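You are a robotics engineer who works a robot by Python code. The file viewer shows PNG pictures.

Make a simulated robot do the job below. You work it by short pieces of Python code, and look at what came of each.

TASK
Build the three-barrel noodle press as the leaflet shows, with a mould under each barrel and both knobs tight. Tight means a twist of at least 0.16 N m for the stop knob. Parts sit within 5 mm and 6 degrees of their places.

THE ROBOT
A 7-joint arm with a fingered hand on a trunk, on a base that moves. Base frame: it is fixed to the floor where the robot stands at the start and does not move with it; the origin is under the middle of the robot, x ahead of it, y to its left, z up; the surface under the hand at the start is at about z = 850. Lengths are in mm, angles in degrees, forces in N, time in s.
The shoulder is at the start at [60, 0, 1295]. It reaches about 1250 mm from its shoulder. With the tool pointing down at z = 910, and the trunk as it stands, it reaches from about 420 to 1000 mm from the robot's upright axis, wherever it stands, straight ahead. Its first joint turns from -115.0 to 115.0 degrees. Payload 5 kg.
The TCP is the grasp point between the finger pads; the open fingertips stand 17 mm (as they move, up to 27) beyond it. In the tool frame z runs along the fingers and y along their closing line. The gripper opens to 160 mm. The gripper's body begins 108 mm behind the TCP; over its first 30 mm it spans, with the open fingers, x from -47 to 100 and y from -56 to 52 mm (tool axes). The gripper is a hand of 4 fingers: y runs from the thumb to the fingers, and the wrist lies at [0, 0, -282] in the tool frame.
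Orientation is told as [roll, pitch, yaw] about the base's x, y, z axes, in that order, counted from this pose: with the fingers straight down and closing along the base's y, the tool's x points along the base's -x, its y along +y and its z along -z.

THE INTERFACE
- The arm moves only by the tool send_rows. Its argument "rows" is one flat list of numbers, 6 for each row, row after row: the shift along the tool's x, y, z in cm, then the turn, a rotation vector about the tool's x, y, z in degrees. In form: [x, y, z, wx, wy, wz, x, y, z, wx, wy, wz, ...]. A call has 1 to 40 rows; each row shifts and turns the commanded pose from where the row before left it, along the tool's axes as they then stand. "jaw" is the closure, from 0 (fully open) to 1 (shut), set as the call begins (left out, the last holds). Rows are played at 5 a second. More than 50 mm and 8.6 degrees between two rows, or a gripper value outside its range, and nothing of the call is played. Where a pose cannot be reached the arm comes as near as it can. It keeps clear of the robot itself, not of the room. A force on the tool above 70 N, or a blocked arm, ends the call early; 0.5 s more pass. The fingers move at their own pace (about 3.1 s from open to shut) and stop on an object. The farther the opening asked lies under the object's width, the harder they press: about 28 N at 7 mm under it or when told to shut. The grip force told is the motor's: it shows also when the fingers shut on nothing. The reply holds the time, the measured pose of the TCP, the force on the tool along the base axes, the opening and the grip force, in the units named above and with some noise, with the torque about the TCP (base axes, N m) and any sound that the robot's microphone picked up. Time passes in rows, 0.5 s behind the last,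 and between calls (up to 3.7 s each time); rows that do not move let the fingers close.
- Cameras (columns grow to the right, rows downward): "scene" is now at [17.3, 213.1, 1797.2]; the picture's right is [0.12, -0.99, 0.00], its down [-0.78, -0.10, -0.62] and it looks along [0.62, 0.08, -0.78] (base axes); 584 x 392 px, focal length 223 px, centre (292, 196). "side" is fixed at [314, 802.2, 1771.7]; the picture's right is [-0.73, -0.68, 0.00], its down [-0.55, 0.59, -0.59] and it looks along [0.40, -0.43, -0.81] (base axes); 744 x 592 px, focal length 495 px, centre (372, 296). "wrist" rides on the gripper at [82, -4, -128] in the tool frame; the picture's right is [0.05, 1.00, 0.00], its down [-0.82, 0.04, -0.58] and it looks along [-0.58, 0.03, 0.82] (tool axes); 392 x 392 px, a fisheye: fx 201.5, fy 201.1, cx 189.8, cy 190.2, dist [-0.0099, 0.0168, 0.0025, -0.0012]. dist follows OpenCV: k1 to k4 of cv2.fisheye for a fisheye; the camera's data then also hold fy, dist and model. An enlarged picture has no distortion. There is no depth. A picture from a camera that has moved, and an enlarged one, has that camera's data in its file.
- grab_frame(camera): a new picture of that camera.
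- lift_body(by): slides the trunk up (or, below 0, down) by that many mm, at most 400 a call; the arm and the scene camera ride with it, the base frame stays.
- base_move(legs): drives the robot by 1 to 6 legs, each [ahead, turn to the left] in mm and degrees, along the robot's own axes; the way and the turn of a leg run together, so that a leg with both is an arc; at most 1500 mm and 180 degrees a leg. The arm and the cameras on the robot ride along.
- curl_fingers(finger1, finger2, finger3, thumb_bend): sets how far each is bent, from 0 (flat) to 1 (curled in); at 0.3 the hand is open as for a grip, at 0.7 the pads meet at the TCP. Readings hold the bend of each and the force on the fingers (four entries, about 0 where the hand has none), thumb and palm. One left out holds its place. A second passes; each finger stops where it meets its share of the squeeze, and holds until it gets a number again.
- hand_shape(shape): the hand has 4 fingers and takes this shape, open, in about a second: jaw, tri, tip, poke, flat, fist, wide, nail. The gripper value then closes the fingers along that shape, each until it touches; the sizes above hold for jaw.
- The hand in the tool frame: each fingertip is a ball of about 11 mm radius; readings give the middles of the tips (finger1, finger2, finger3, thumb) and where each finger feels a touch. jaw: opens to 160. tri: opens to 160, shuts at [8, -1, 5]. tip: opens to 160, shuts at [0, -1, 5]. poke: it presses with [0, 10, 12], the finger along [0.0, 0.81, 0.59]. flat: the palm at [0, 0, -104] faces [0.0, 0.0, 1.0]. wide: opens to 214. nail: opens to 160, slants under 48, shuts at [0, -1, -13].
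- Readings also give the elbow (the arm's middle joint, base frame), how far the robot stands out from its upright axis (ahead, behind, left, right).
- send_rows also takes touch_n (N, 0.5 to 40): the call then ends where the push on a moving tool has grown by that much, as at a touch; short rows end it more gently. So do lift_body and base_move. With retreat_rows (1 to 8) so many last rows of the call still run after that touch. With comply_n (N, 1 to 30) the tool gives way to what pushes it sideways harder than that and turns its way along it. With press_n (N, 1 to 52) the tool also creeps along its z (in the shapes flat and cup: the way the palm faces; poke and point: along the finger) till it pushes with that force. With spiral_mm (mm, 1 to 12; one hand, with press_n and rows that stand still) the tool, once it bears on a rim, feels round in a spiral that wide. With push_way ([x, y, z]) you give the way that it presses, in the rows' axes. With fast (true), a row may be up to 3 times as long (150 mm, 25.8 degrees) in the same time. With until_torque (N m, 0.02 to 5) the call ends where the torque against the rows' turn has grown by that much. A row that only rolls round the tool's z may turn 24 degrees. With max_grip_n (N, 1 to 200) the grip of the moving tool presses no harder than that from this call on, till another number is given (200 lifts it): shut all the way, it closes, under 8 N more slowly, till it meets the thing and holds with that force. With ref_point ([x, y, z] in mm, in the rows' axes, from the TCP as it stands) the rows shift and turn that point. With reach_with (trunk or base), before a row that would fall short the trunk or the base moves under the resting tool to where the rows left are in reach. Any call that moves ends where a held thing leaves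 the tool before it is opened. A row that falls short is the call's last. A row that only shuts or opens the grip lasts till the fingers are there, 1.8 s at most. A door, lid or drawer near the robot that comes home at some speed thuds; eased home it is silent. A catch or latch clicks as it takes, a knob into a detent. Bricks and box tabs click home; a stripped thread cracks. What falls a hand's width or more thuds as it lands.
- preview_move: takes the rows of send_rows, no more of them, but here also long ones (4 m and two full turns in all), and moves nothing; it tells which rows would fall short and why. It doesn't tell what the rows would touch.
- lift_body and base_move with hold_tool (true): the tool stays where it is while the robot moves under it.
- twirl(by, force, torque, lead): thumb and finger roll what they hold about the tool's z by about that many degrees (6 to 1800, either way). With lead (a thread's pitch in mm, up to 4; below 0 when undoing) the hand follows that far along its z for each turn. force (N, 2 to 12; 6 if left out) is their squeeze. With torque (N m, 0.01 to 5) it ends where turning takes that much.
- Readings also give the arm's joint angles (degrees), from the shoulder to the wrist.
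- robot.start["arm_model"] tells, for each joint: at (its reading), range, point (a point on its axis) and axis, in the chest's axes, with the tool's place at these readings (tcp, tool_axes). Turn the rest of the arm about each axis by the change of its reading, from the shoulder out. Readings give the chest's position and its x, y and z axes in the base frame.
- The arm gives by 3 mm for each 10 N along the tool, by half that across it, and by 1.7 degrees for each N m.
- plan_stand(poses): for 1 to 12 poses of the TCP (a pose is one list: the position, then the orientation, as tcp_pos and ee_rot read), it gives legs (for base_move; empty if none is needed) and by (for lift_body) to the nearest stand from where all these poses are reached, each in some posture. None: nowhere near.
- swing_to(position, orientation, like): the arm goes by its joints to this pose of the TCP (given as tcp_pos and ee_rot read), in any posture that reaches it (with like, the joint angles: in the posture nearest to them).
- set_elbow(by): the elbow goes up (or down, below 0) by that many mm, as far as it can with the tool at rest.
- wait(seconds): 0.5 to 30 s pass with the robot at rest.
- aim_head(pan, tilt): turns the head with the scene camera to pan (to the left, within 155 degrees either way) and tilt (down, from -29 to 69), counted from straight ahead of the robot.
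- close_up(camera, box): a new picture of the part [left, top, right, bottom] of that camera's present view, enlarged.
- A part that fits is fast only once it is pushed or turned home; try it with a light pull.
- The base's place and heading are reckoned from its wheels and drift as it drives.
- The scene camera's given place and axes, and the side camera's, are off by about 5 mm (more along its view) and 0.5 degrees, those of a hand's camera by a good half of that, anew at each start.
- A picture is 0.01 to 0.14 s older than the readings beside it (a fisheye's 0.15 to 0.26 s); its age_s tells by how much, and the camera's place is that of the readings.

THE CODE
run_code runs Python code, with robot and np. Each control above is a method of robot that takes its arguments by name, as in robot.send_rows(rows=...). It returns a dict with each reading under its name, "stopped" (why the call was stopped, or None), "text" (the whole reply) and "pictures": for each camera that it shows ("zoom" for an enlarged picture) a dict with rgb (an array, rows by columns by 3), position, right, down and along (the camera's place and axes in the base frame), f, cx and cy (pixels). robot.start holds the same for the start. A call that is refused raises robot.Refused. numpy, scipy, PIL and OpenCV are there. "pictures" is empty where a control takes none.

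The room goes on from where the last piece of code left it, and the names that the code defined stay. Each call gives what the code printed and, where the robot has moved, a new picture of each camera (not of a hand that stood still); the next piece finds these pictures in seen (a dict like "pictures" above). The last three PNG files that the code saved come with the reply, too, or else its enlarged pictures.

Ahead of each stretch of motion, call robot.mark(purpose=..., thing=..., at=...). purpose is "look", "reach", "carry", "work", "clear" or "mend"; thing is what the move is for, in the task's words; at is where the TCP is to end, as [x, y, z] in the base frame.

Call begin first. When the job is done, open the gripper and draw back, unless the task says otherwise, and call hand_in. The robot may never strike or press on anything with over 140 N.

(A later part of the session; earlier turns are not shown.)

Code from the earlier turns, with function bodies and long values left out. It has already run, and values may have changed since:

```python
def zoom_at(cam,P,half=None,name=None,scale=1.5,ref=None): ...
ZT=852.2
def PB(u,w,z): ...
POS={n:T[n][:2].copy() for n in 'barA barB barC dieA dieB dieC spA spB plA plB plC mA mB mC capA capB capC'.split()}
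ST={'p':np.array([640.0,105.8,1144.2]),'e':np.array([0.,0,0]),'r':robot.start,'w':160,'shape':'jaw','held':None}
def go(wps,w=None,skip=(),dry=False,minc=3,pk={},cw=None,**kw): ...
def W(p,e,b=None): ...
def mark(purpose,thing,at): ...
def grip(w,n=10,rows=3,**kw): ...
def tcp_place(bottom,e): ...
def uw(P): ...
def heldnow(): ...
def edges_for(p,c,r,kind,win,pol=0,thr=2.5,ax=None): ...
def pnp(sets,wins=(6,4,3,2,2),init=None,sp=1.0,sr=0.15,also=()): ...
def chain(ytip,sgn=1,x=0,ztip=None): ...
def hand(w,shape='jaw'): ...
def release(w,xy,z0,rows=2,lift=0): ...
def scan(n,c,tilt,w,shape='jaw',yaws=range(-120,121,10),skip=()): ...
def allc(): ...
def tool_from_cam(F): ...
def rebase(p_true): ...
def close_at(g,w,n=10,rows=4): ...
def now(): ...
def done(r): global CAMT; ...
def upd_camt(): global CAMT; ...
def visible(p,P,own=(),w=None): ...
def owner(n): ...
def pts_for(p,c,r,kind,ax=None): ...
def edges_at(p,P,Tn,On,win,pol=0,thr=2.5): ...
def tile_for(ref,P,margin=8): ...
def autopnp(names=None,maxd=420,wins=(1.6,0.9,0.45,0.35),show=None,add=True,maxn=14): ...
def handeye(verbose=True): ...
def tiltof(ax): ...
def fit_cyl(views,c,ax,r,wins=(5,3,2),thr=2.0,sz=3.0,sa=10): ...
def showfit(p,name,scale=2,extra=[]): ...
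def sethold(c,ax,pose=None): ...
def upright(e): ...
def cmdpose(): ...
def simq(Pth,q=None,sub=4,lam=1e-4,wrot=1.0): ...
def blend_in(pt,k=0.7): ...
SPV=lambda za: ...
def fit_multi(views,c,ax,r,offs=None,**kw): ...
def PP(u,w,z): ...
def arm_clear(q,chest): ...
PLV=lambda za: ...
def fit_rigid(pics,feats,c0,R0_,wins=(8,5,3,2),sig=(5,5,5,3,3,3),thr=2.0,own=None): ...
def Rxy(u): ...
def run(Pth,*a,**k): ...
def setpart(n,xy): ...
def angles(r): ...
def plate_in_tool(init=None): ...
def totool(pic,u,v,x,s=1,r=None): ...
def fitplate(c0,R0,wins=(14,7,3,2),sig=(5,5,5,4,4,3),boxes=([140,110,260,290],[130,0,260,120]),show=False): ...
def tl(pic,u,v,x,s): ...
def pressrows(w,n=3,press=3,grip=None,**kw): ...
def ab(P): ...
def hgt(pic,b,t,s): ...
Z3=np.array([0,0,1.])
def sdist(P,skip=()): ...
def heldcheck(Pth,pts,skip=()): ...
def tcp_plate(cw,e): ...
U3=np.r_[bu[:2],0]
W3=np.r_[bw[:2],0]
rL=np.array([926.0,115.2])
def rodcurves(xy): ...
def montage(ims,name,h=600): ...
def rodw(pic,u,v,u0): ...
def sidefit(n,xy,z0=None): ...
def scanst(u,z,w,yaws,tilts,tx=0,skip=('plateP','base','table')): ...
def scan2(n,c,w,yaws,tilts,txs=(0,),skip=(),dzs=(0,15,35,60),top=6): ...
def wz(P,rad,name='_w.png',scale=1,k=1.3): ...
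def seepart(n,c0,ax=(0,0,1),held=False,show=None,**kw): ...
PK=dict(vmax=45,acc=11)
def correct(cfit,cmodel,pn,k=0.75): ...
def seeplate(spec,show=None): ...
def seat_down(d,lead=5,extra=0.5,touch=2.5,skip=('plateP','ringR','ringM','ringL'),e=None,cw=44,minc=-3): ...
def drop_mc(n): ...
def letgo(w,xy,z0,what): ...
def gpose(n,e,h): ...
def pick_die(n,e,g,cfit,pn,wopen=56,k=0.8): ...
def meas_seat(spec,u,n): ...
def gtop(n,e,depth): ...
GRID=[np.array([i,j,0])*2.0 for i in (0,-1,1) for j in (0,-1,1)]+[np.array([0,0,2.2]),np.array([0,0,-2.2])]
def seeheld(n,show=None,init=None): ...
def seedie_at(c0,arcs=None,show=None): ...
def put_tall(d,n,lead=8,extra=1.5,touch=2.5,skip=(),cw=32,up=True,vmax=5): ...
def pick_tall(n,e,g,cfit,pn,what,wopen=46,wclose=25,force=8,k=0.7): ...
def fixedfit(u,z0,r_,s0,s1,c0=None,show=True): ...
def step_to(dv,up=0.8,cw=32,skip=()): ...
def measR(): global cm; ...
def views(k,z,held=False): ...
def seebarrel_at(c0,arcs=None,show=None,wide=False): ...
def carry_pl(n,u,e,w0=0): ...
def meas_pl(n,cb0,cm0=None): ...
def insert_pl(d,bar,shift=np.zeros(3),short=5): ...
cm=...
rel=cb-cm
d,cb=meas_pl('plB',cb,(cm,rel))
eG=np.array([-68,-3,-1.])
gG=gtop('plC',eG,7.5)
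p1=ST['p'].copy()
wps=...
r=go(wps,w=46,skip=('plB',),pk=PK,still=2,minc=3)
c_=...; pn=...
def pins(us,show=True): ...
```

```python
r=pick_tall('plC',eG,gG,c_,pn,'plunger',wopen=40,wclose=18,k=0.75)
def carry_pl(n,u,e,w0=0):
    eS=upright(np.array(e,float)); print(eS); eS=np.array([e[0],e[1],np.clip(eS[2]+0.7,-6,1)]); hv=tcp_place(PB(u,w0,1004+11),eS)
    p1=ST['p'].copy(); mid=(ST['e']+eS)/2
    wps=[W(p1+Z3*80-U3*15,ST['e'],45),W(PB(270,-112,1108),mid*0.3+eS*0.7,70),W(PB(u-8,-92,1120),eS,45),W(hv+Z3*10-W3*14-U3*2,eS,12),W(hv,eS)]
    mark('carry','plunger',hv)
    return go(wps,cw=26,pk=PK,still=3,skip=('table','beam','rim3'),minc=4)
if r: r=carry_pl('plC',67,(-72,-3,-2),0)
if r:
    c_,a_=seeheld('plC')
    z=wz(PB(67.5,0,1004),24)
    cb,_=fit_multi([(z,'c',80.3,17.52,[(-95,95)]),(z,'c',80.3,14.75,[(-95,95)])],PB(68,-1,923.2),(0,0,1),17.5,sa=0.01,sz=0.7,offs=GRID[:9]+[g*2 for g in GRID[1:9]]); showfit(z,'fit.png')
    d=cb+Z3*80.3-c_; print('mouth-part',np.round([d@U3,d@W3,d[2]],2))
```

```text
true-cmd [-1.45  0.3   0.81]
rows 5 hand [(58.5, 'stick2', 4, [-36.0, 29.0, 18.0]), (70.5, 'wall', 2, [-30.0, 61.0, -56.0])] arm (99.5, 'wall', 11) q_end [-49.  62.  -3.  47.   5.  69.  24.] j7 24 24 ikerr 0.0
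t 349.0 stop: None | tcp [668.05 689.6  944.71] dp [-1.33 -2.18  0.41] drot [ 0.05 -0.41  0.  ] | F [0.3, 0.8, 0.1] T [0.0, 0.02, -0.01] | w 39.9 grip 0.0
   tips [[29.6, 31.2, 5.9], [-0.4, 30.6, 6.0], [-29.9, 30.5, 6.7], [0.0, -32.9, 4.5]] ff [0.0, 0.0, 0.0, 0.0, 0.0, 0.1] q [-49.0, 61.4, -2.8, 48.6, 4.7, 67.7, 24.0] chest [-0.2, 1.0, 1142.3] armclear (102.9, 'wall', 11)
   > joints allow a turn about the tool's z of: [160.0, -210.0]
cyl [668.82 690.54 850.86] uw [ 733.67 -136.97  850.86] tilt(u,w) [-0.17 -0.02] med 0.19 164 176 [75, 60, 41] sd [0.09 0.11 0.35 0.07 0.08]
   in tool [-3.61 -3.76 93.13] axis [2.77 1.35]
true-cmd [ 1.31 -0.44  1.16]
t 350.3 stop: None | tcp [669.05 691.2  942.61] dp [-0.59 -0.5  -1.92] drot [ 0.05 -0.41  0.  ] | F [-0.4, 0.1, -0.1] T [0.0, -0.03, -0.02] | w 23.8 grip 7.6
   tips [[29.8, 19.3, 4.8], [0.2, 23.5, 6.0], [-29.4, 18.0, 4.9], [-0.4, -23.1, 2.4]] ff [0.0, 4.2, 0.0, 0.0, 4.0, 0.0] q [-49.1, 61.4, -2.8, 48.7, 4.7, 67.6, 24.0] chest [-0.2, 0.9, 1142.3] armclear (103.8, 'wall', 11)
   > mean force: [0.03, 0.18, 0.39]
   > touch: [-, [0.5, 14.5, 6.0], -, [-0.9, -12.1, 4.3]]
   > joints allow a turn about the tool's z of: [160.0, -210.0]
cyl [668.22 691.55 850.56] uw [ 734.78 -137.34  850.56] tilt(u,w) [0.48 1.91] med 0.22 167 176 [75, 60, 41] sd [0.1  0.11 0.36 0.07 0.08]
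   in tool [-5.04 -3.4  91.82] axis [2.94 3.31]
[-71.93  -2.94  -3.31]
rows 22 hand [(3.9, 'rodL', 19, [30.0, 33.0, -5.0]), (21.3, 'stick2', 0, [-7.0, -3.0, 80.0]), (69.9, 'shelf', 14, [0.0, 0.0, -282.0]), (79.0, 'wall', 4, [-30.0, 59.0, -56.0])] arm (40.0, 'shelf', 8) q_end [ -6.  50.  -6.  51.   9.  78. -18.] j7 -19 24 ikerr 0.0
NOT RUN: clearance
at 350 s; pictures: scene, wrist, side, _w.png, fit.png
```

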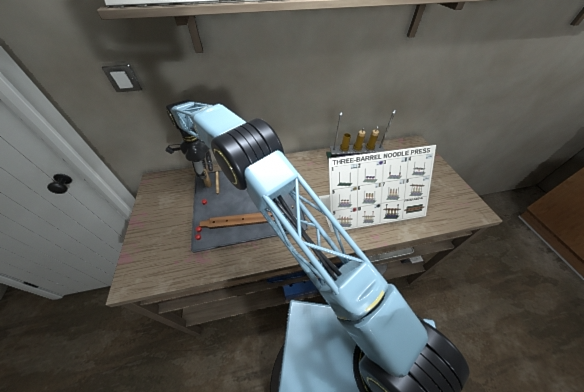

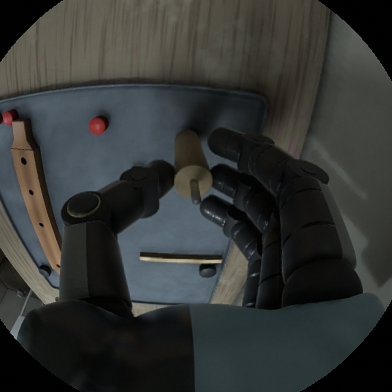

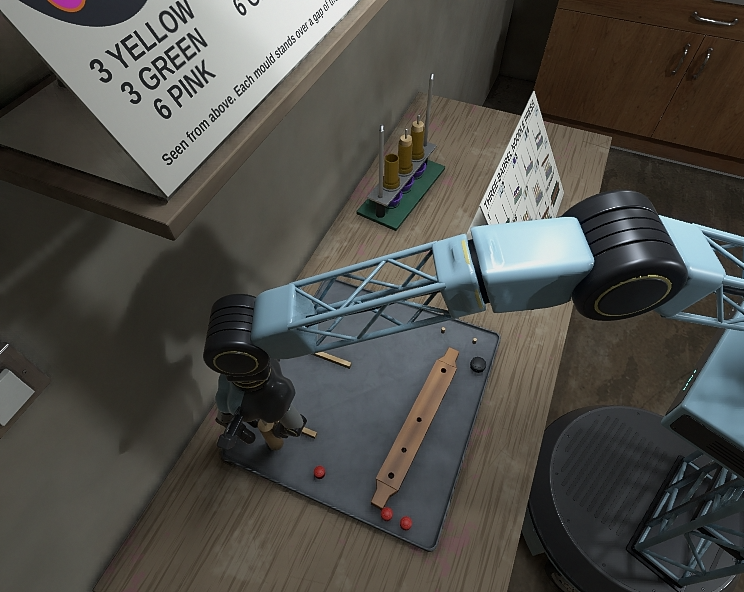

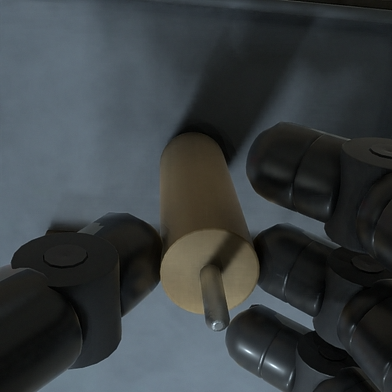

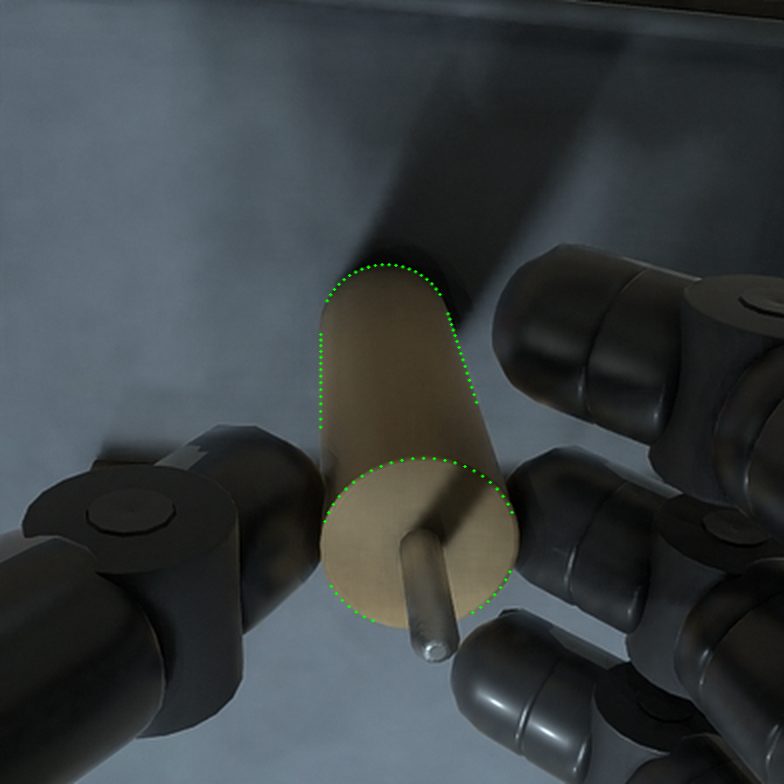

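```python
eS=np.array([-74,-3,-2.8]); hv=tcp_place(PB(66.5,0,1004+11),eS); p1=ST['p'].copy()
wps=[W(p1+Z3*80-U3*15,ST['e'],45),W(PB(270,-112,1108),eS,70),W(PB(48,-96,1120),eS,42),W(hv+Z3*10-W3*12-U3*10,eS,12),W(hv,eS)]
mark('carry','plunger',hv)
r=go(wps,cw=26,pk=PK,still=3,skip=('table',),minc=5)
def measL(cb0):
    c_,a_=seeheld('plC'); z=wz(cb0+Z3*80.3,24)
    cb,_=fit_multi([(z,'c',80.3,17.52,[(-95,95)]),(z,'c',80.3,14.75,[(-95,95)])],cb0,(0,0,1),17.5,sa=0.01,sz=0.7,offs=GRID[:9]+[g*2 for g in GRID[1:9]]); showfit(z,'fit.png')
    d=cb+Z3*80.3-c_; print('mouth-part',np.round([d@U3,d@W3,d[2]],2)); return d,cb
if r: d,cb=measL(PB(68,-1,923.0))
```

```text
rows 23 hand [(12.0, 'rodL', 21, [30.0, 23.0, 6.0]), (21.3, 'stick2', 0, [-7.0, -3.0, 80.0]), (69.9, 'shelf', 15, [0.0, 0.0, -282.0]), (79.9, 'wall', 4, [-30.0, 59.0, -56.0])] arm (40.6, 'shelf', 8) q_end [ -6.  50.  -7.  52.   9.  77. -16.] j7 -19 24 ikerr 0.0002
t 355.7 stop: None | tcp [ 935.81   64.03 1105.72] dp [ 0.5  -0.11 -1.29] drot [-0.08 -0.12  0.32] | F [-0.8, -0.1, -0.9] T [0.03, 0.0, -0.02] | w 19.1 grip 4.0
   tips [[30.1, 17.5, 5.1], [-0.3, 23.5, 7.0], [-29.9, 17.3, 5.3], [0.1, -22.8, 3.2]] ff [0.0, 4.4, 0.0, 0.0, 4.2, 0.0] q [-5.9, 49.7, -6.8, 51.2, 8.9, 77.3, -16.6] chest [-0.7, 0.3, 1142.0] armclear (46.8, 'shelf', 8)
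   > mean force: [0.11, -0.01, -0.55]
   > touch: [-, [0.5, 14.2, 7.1], -, [-0.4, -11.9, 4.8]]
   > joints allow a turn about the tool's z of: [200.0, -170.0]
cyl [ 938.29   64.19 1016.64] uw [  66.09    1.82 1016.64] tilt(u,w) [ 0.51 -0.57] med 0.18 172 176 [75, 60, 41] sd [0.09 0.12 0.35 0.07 0.07]
   in tool [-4.75 -2.15 91.48] axis [3.45 2.46]
cyl [934.57  66.01 923.98] uw [ 68.62  -1.46 923.98] tilt(u,w) [-0.  0.] med 0.16 122 126 [64, 62] sd [0.05 0.09 0.42 0.01 0.01]
mouth-part [  2.54  -3.28 -12.36]
at 356 s; pictures: scene, wrist, side, _w.png, fit.png
```

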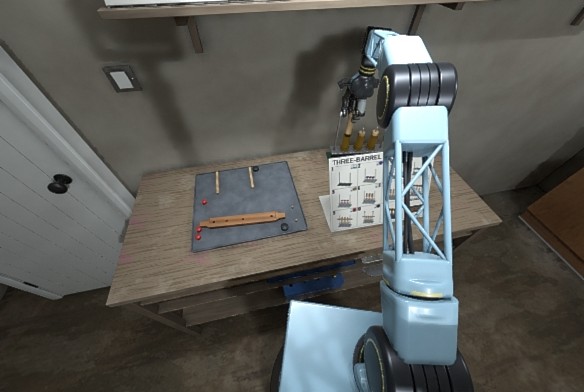

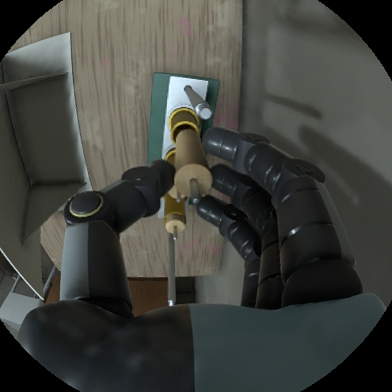

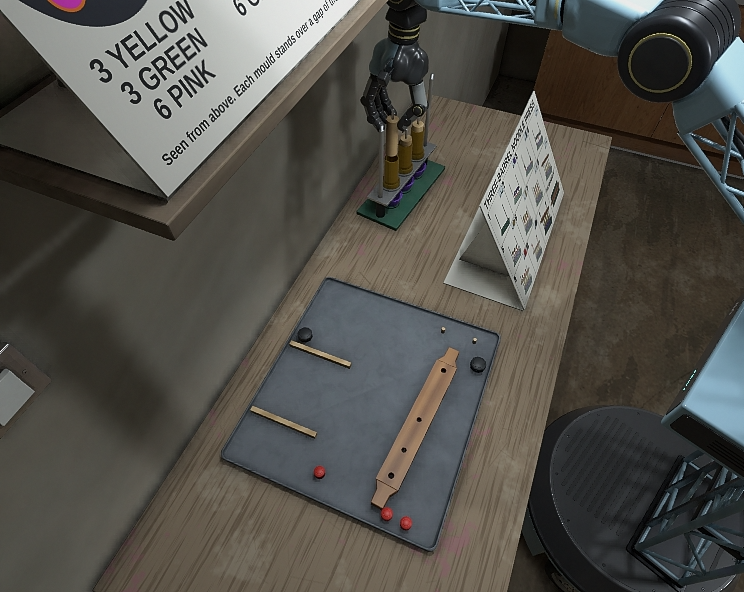

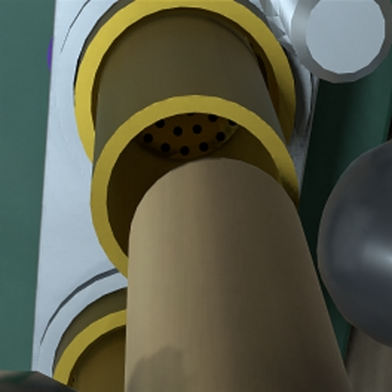

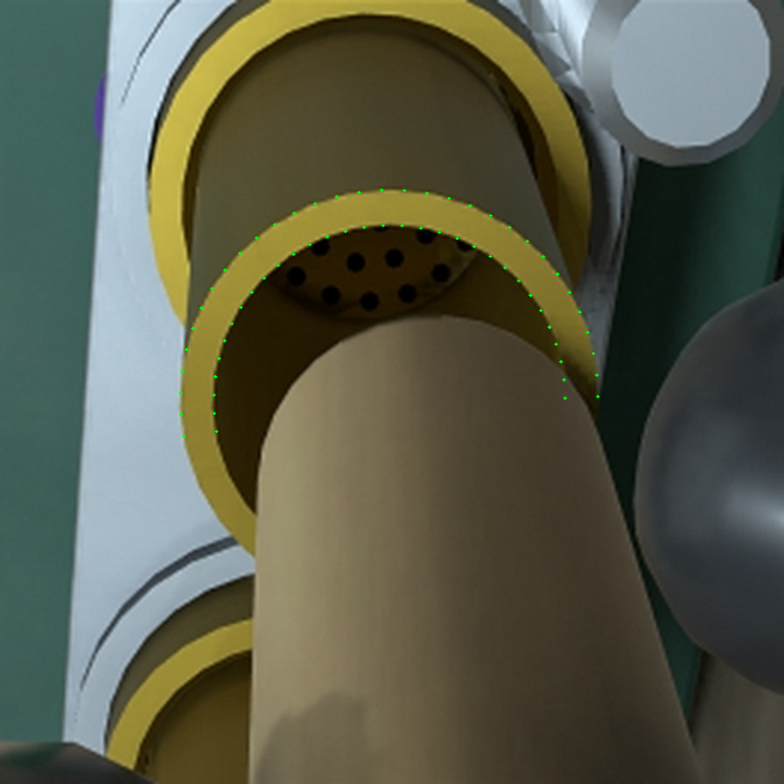

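```python
r=step_to(np.r_[d[:2]-0.15*W3[:2],d[2]+3.0],up=0.9,cw=26,skip=('barA',))
d,cb=measL(cb)
if np.linalg.norm(d[:2])<1.1 and d[2]<-1:
    r=insert_pl(d*np.array([0.8,0.8,1]),'barA',-U3*1.8)
zs1=zoom_at('side',PB(66,0,1000),half=30,name='sl.png',scale=1.2)
```

```text
rows 4 hand [(8.8, 'rodL', 3, [30.0, 23.0, 6.0])] arm (49.0, 'shelf', 8) q_end [ -6.  50.  -7.  53.   9.  76. -16.] j7 -16 -16 ikerr 0.0
t 357.1 stop: None | tcp [ 930.9    65.16 1097.44] dp [-1.19 -0.29 -0.22] drot [ 0.21 -0.45  0.29] | F [0.2, -1.0, -0.1] T [0.01, 0.0, -0.01] | w 19.6 grip 7.3
   tips [[30.4, 15.7, 5.3], [-0.3, 23.5, 7.0], [-30.8, 16.3, 4.8], [0.1, -22.8, 3.2]] ff [0.0, 5.9, 0.1, 0.0, 5.9, 0.0] q [-5.8, 49.2, -6.5, 53.2, 9.3, 75.8, -16.9] chest [-0.8, 0.2, 1142.1] armclear (52.9, 'shelf', 8)
   > touch: [-, [-0.4, 14.9, 5.7], -, [0.4, -13.2, 4.9]]
   > joints allow a turn about the tool's z of: [200.0, -170.0]
cyl [ 933.21   66.71 1005.98] uw [  69.57   -2.65 1005.98] tilt(u,w) [-0.36  0.44] med 0.24 152 176 [75, 60, 41] sd [0.1  0.14 0.36 0.07 0.09]
   in tool [-4.05 -3.87 91.34] axis [3.01 3.38]
cyl [935.05  66.11 923.8 ] uw [ 68.62  -0.97 923.8 ] tilt(u,w) [-0. -0.] med 0.24 105 122 [64, 58] sd [0.06 0.1  0.44 0.01 0.01]
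mouth-part [-0.96  1.69 -1.88]
at 357 s; pictures: scene, wrist, side, _w.png, fit.png, sl.png
```

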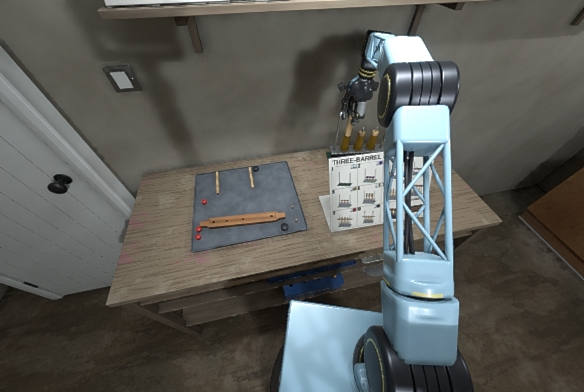

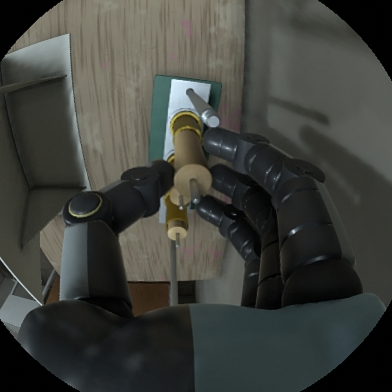

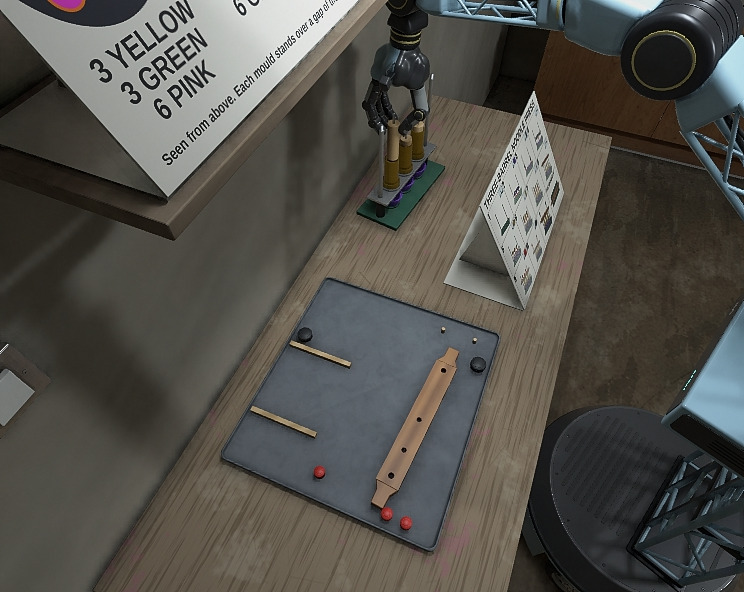

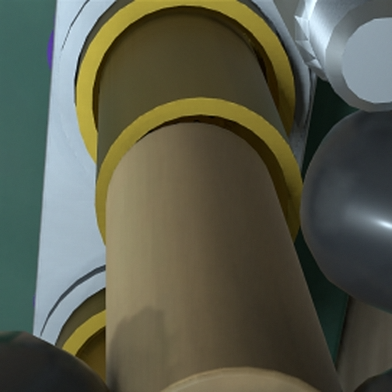

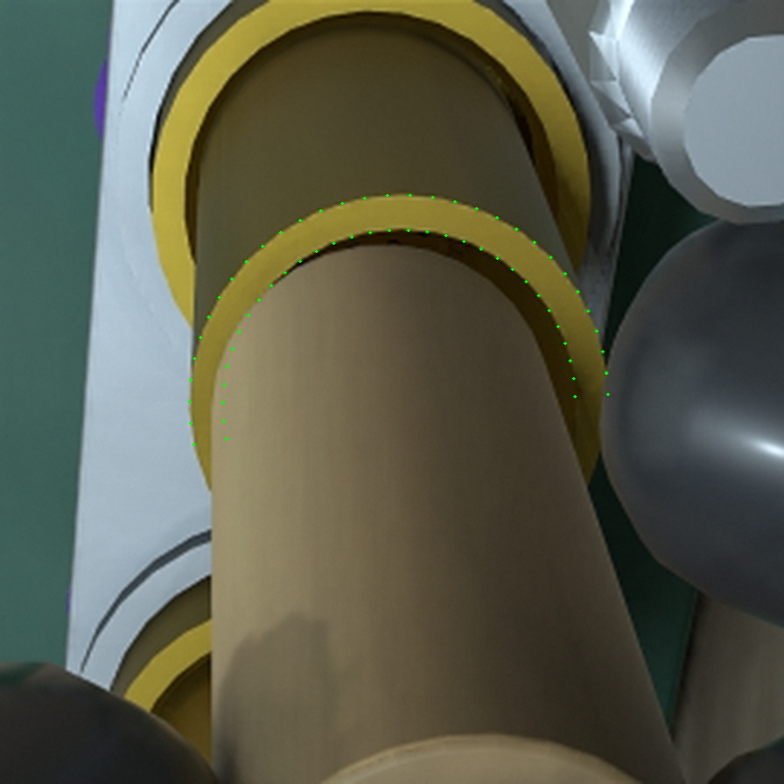

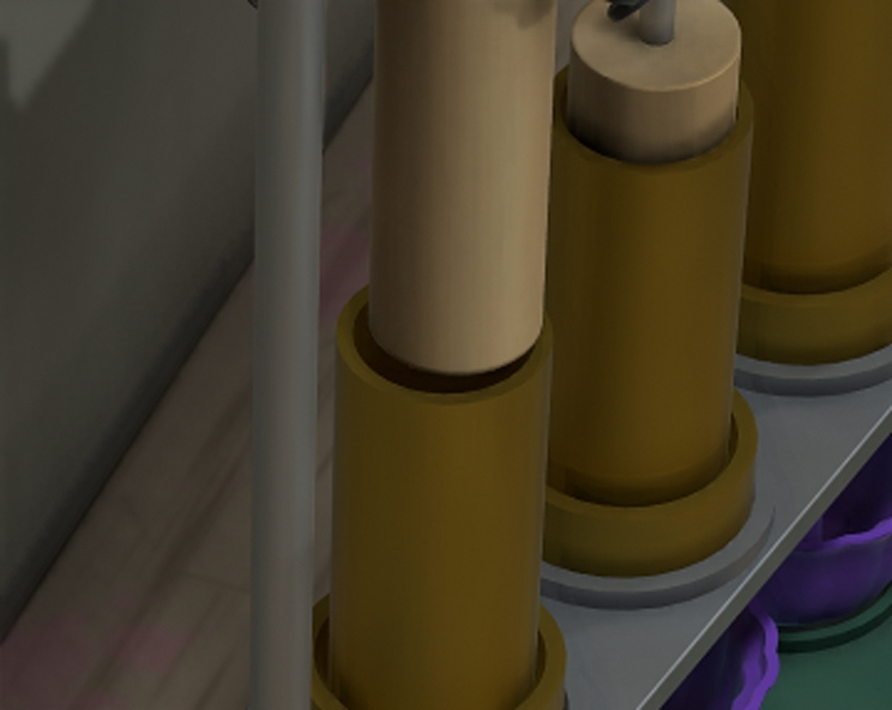

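```python
r=step_to(np.r_[d[:2]*0.9,0],up=0.0,cw=26,skip=('barA',))
d,cb=measL(cb)
if np.linalg.norm(d[:2])<1.0 and d[2]<-0.8:
    r=insert_pl(d*np.array([0.7,0.7,1]),'barA',-U3*1.8)
zs1=zoom_at('side',PB(66,0,1000),half=30,name='sl.png',scale=1.2)
```

```text
rows 1 hand [(9.3, 'rodL', 0, [30.0, 23.0, 6.0])] arm (55.0, 'shelf', 8) q_end [ -6.  50.  -7.  52.   9.  77. -16.] j7 -16 -16 ikerr 0.0002
t 357.9 stop: None | tcp [ 933.5    64.35 1098.43] dp [-0.25 -0.56  0.77] drot [ 0.21 -0.45  0.29] | F [0.7, -0.1, -0.4] T [0.0, 0.01, 0.01] | w 19.3 grip 4.6
   tips [[29.3, 17.8, 4.5], [-0.3, 23.5, 7.0], [-30.8, 16.3, 4.8], [0.1, -22.8, 3.2]] ff [0.1, 5.1, 0.0, 0.0, 5.0, 0.1] q [-5.7, 49.5, -6.5, 52.6, 9.3, 76.2, -16.9] chest [-0.8, 0.3, 1142.0] armclear (53.0, 'shelf', 8)
   > touch: [-, [0.7, 15.5, 5.8], -, [0.3, -13.4, 5.2]]
   > joints allow a turn about the tool's z of: [200.0, -170.0]
cyl [ 935.79   66.6  1005.27] uw [  68.95   -0.15 1005.27] tilt(u,w) [ 0.04 -0.59] med 0.22 170 176 [75, 60, 41] sd [0.09 0.11 0.36 0.06 0.08]
   in tool [-4.78 -2.6  91.3 ] axis [3.54 2.39]
cyl [934.64  67.55 922.74] uw [ 70.11  -1.08 922.74] tilt(u,w) [ 0. -0.] med 0.21 123 128 [64, 64] sd [0.05 0.09 0.4  0.01 0.01]
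mouth-part [ 1.16 -0.93 -2.23]
at 358 s; pictures: scene, wrist, side, _w.png, fit.png, sl.png
```

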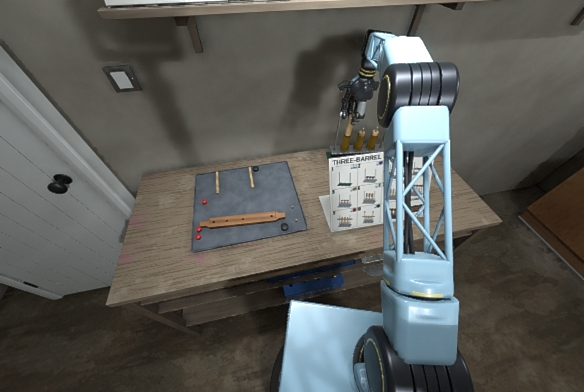

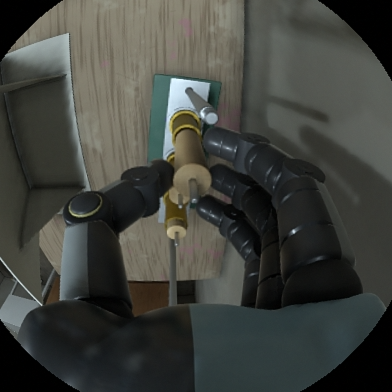

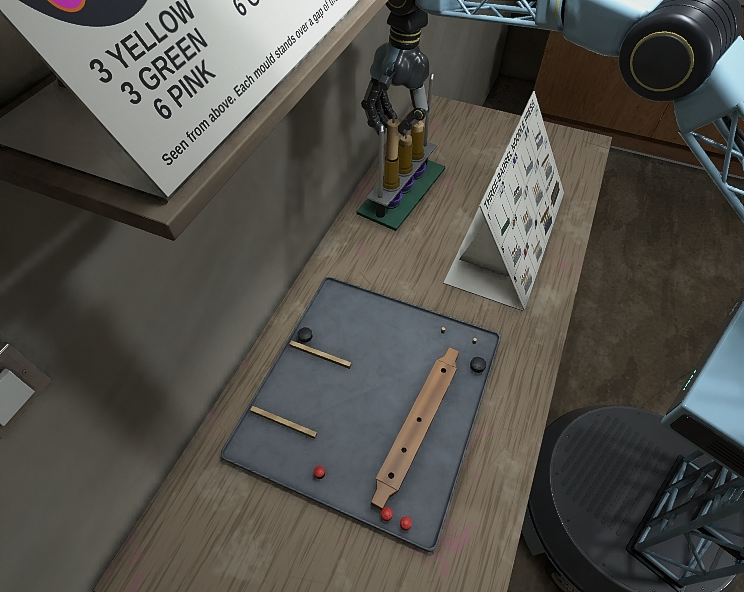

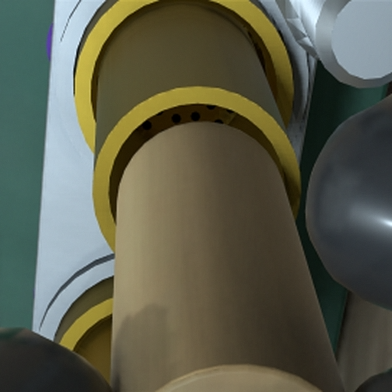

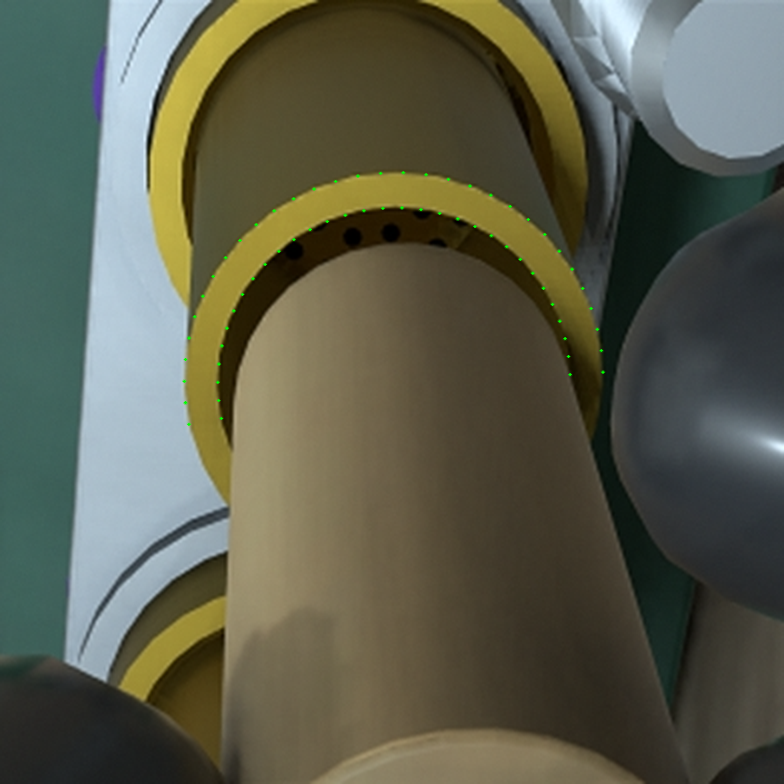

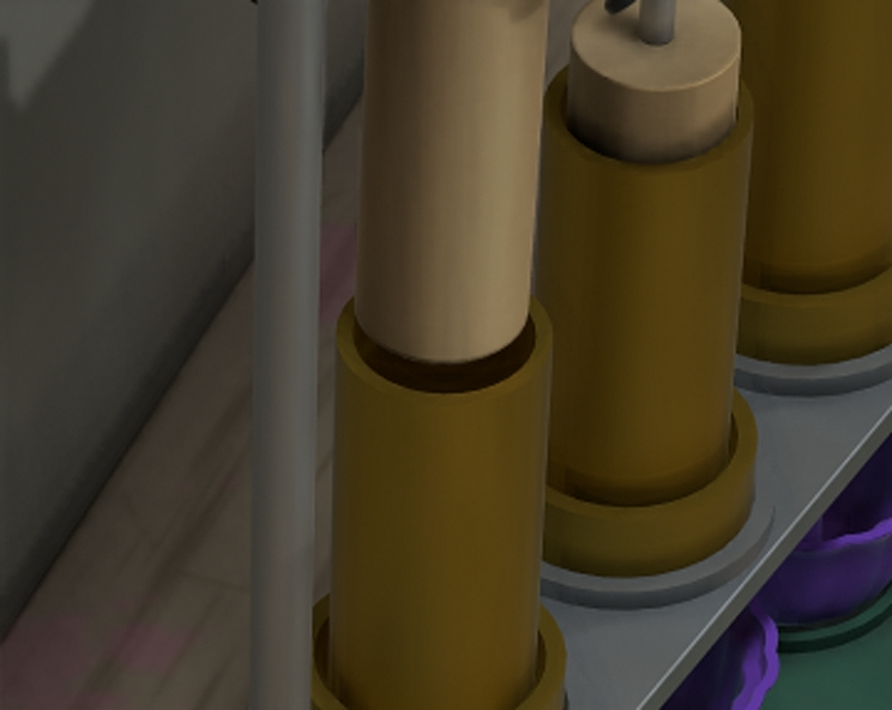

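```python
r=grip(10,n=8,rows=2)
d,cb=measL(cb)
if np.linalg.norm(d[:2])<1.2 and d[2]<-0.8:
    r=insert_pl(d*np.array([0.7,0.7,1]),'barA',-U3*1.8)
zs1=zoom_at('side',PB(66,0,1000),half=30,name='sl.png',scale=1.2)
```

```text
t 358.5 stop: None | tcp [ 933.4    64.35 1098.33] dp [-0.35 -0.56  0.67] drot [ 0.21 -0.45  0.29] | F [-0.7, 0.0, -0.2] T [0.04, 0.04, 0.02] | w 18.0 grip 8.2
   tips [[30.5, 15.9, 5.1], [-0.3, 23.5, 7.0], [-30.8, 16.3, 4.8], [-0.1, -22.6, 5.1]] ff [0.0, 5.9, 0.1, 0.0, 5.9, 0.0] q [-5.7, 49.5, -6.5, 52.6, 9.3, 76.1, -16.9] chest [-0.8, 0.3, 1142.0] armclear (53.0, 'shelf', 8)
   > mean force: [0.17, 0.25, -0.48]
   > touch: [-, [-0.4, 14.9, 7.2], -, [-0.1, -12.8, 4.5]]
   > joints allow a turn about the tool's z of: [200.0, -170.0]
cyl [ 936.68   66.8  1004.74] uw [  68.97    0.77 1004.74] tilt(u,w) [ 0.01 -1.08] med 0.23 159 176 [75, 60, 41] sd [0.09 0.13 0.39 0.06 0.08]
   in tool [-4.98 -1.63 91.78] axis [3.55 1.9 ]
cyl [934.36  67.59 922.51] uw [ 70.21  -1.35 922.51] tilt(u,w) [-0.  0.] med 0.17 118 125 [64, 61] sd [0.05 0.09 0.4  0.01 0.01]
mouth-part [ 1.24 -2.12 -1.93]
at 359 s; pictures: scene, wrist, side, _w.png, fit.png, sl.png
```

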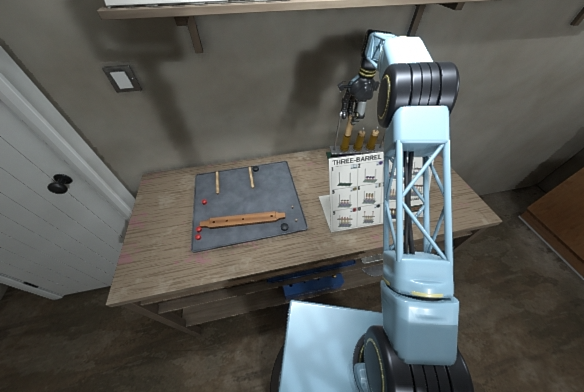

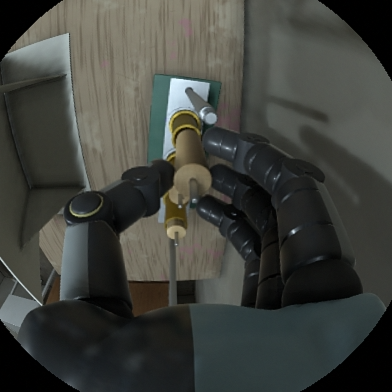

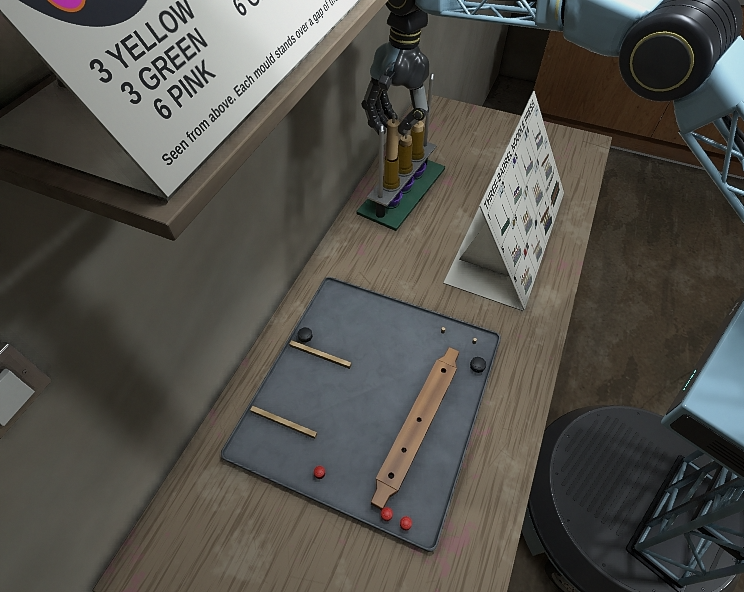

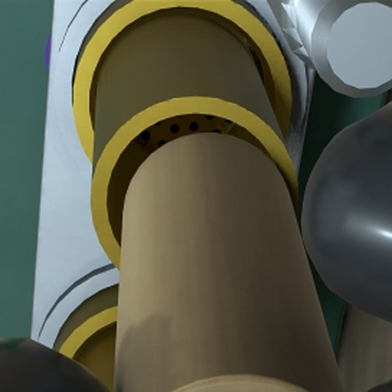

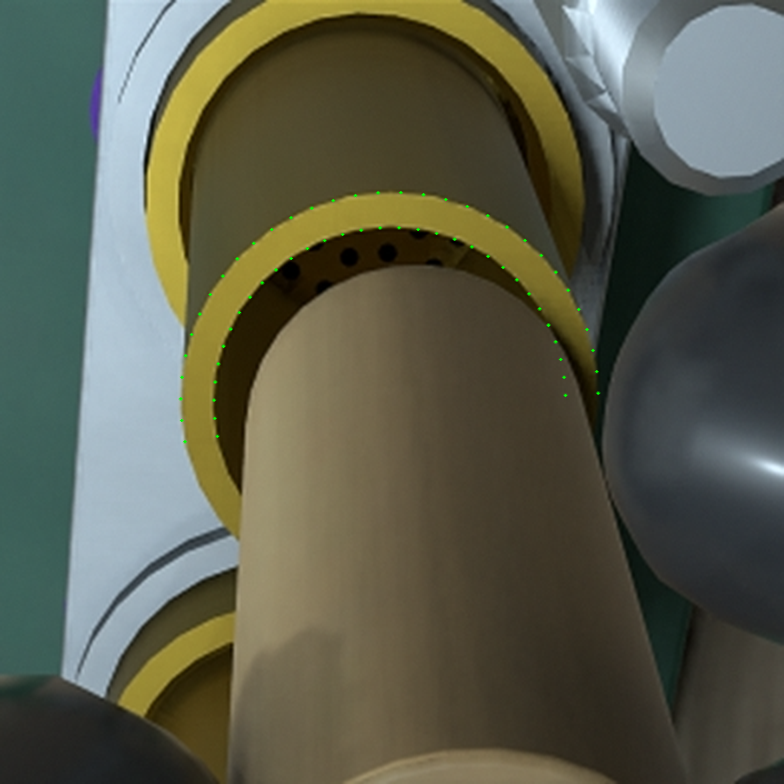

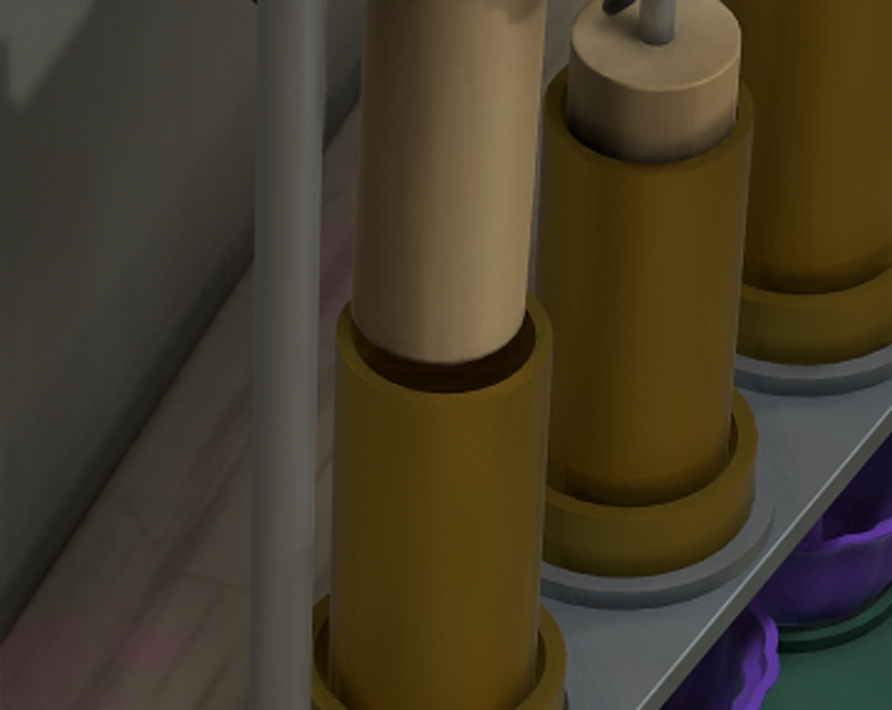

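```python
r=step_to(np.r_[d[:2]*0.85,0],up=0.8,cw=26,skip=('barA',))
d,cb=measL(cb)
if np.linalg.norm(d[:2])<1.2 and d[2]<-0.5:
    r=insert_pl(d*np.array([0.7,0.7,1]),'barA',-U3*1.8)
zs1=zoom_at('side',PB(66,0,1000),half=30,name='sl.png',scale=1.2)
```

```text
rows 1 hand [(9.1, 'rodL', 0, [30.0, 23.0, 6.0])] arm (55.1, 'shelf', 8) q_end [ -6.  50.  -7.  52.   9.  77. -16.] j7 -16 -16 ikerr 0.0
t 359.1 stop: None | tcp [ 932.4    65.55 1097.63] dp [-0.15 -0.05 -0.04] drot [-0.01 -0.48  0.09] | F [0.7, 1.3, -0.7] T [-0.02, -0.01, 0.04] | w 17.9 grip 8.1
   tips [[30.5, 15.9, 5.1], [-0.3, 23.5, 7.0], [-30.3, 15.2, 5.1], [-0.1, -22.6, 5.1]] ff [0.0, 6.2, 0.0, 0.0, 6.2, 0.0] q [-5.8, 49.7, -6.5, 52.2, 9.2, 76.8, -16.7] chest [-0.9, 0.4, 1142.0] armclear (53.0, 'shelf', 8)
   > touch: [-, [-0.1, 14.9, 7.7], -, [-0.4, -12.1, 5.0]]
   > joints allow a turn about the tool's z of: [200.0, -170.0]
cyl [ 934.8    66.25 1006.02] uw [  68.81   -1.18 1006.02] tilt(u,w) [ 0.16 -0.48] med 0.16 168 176 [75, 60, 41] sd [0.09 0.11 0.37 0.06 0.08]
   in tool [-5.12 -1.74 91.83] axis [3.62 2.09]
cyl [934.13  66.78 922.94] uw [ 69.46  -1.73 922.94] tilt(u,w) [-0.  0.] med 0.17 118 127 [63, 64] sd [0.05 0.09 0.42 0.01 0.01]
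mouth-part [ 0.65 -0.55 -2.78]
rows 5 hand [(8.5, 'rodL', 1, [30.0, 23.0, 6.0])] arm (55.8, 'shelf', 7) q_end [ -6.  50.  -7.  53.   9.  76. -16.] j7 -16 -16 ikerr 0.0
t 360.5 stop: None | tcp [ 930.77   65.57 1085.94] dp [-1.31 -0.4  -1.96] drot [ 0.06 -0.36  0.2 ] | F [-0.6, -0.1, -1.9] T [0.0, 0.02, 0.0] | w 17.9 grip 7.9
   tips [[30.5, 15.9, 5.1], [-0.3, 23.5, 7.0], [-30.3, 15.2, 5.1], [-0.1, -22.6, 5.1]] ff [0.1, 6.2, 0.0, 0.0, 6.2, 0.0] q [-5.8, 49.9, -6.5, 53.1, 9.2, 75.7, -16.8] chest [-0.7, 0.3, 1142.0] armclear (60.4, 'shelf', 7)
   > touch: [-, [0.2, 15.1, 6.5], -, [-0.5, -11.8, 5.0]]
   > joints allow a turn about the tool's z of: [200.0, -170.0]
rows 15 hand [(8.5, 'rodL', 0, [30.0, 23.0, 6.0])] arm (64.1, 'shelf', 7) q_end [ -6.  52.  -6.  57.  10.  70. -17.] j7 -17 -16 ikerr 0.0
t 363.8 stop: None | tcp [ 931.03   65.73 1020.84] dp [-1.42  1.52  1.24] drot [ 0.02 -0.58  0.19] | F [0.3, -0.8, 1.1] T [0.0, -0.03, -0.02] | w 17.8 grip 7.6
   tips [[30.5, 15.9, 5.1], [-0.3, 23.5, 7.0], [-30.3, 15.2, 5.1], [-0.1, -22.6, 5.1]] ff [0.0, 8.3, 0.0, 0.1, 6.2, 0.0] q [-5.7, 51.8, -5.9, 58.0, 9.3, 68.9, -17.5] chest [-0.8, 0.3, 1142.1] armclear (80.7, 'wall', 13)
   > touch: [-, [-0.6, 16.6, 8.5], -, [0.5, -12.5, 5.0]]
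   > joints allow a turn about the tool's z of: [210.0, -170.0]
at 364 s; pictures: scene, wrist, side, _w.png, fit.png, sl.png
```

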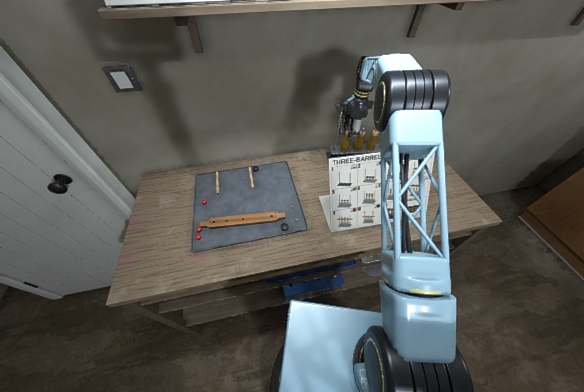

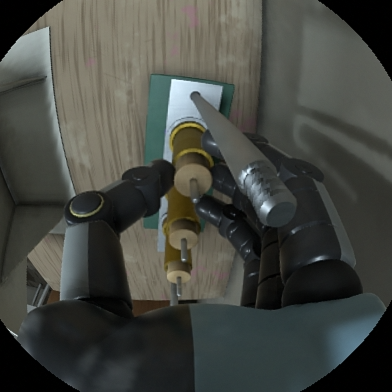

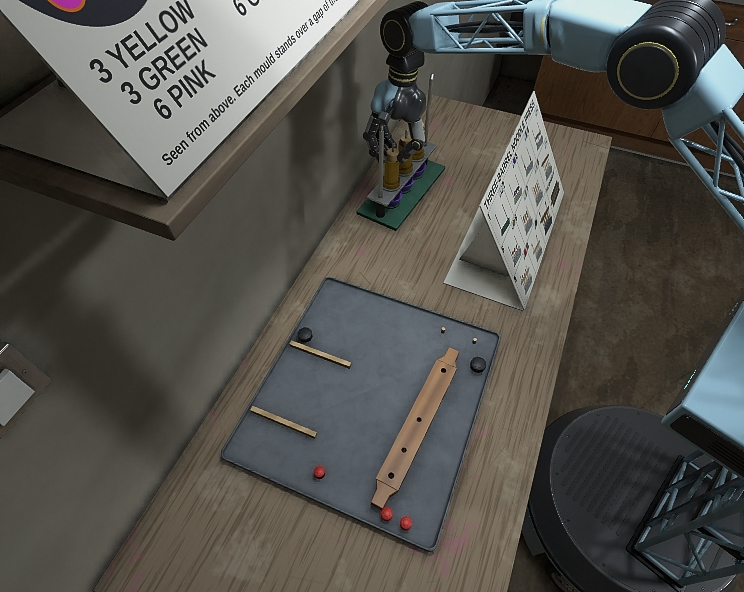

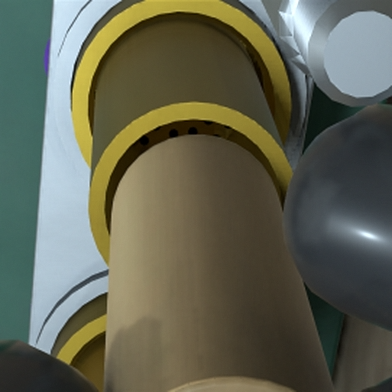

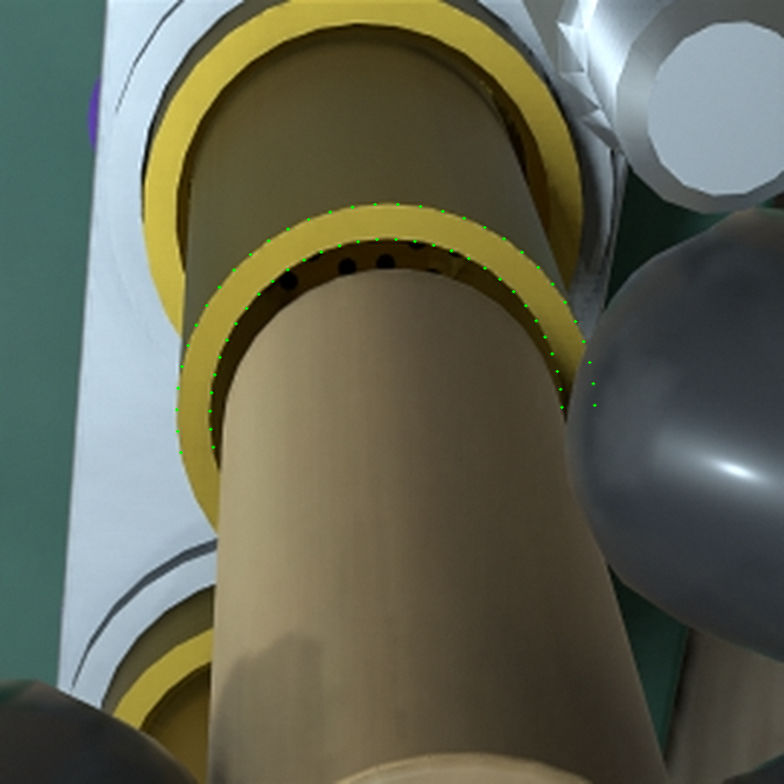

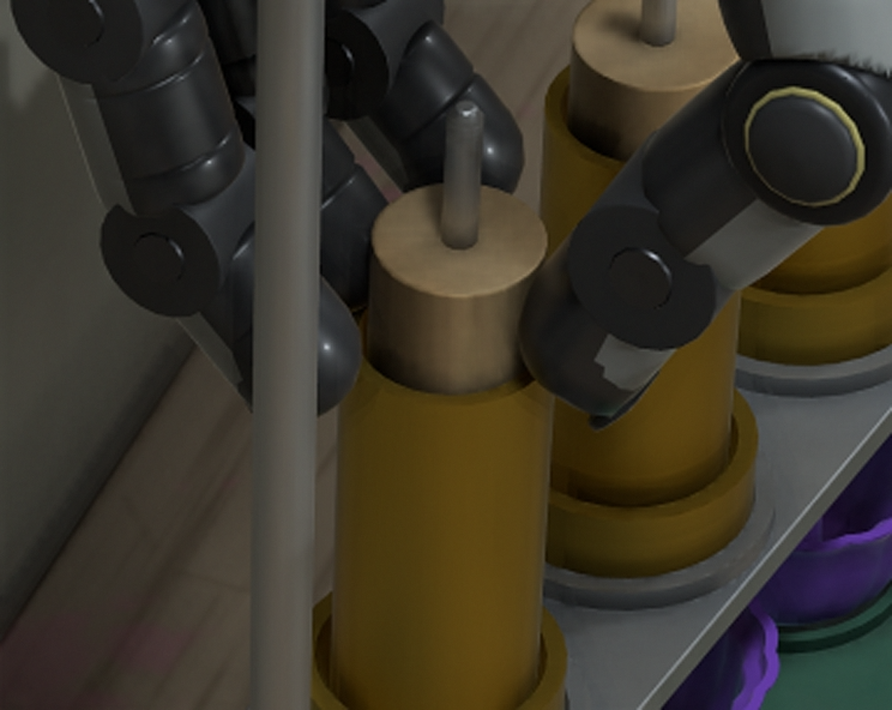

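```python
def topfit(u,z0=923.7,wide=True):
    z=wz(PB(u,0,z0+94.6),18)
    c_,a_=fit_multi([(z,'c',94.6,13.96,[(-140,140)])],PB(u+1.5,-1,z0),(0,0,1),14,sa=0.01,sz=1.0,offs=GRID[:9]); return uw(c_)
A_=topfit(66.5,927.7); B_=topfit(-1); C_=topfit(-66.5)
print(A_,B_,C_)
zs1=zoom_at('side',PB(66,0,1025),half=14,name='sl.png',scale=1); zc1=zoom_at('scene',PB(85,0,1000),half=12,name='cl.png',scale=1.5)
c_,a_=fit_multi([(zs1,'c',94.6,13.96,[(-150,150)]),(zs1,'s',98,113,3.0),(zc1,'s',20,70,17.52)],PB(66.5,0,927.7),(0,0,1),14,sz=2,sa=0.01,offs=[g*0.6 for g in GRID[:9]])
cR,aR=fit_multi([(zs1,'s',70,130,5.0),(zc1,'s',50,110,5.0)],np.r_[rL,921.],(0,0,1),5,sz=0.01,sa=0.01,offs=GRID[:9])
```

```text
cyl [934.14  66.86 929.04] uw [ 69.53  -1.71 929.04] tilt(u,w) [ 0. -0.] med 0.26 91 94 [94] sd [0.04 0.07 0.15 0.01 0.01]
cyl [948.91   0.62 922.72] uw [  1.68  -0.48 922.72] tilt(u,w) [0. 0.] med 0.17 82 94 [94] sd [0.07 0.17 0.17 0.01 0.01]
cyl [963.63 -63.17 922.27] uw [-63.76   1.18 922.27] tilt(u,w) [ 0. -0.] med 0.47 83 94 [94] sd [0.13 0.37 0.26 0.01 0.01]
[ 69.53  -1.71 929.04] [  1.68  -0.48 922.72] [-63.76   1.18 922.27]
cyl [933.84  64.78 930.16] uw [ 67.56  -2.42 930.16] tilt(u,w) [ 0. -0.] med 0.56 167 214 [101, 59, 54] sd [0.06 0.06 0.08 0.01 0.01]
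cyl [926.18 114.77 921.  ] uw [118.07   0.07 921.  ] tilt(u,w) [-0. -0.] med 0.38 81 90 [40, 50] sd [0.07 0.07 0.01 0.01 0.01]
at 364 s; pictures: _w.png, sl.png, cl.png
```

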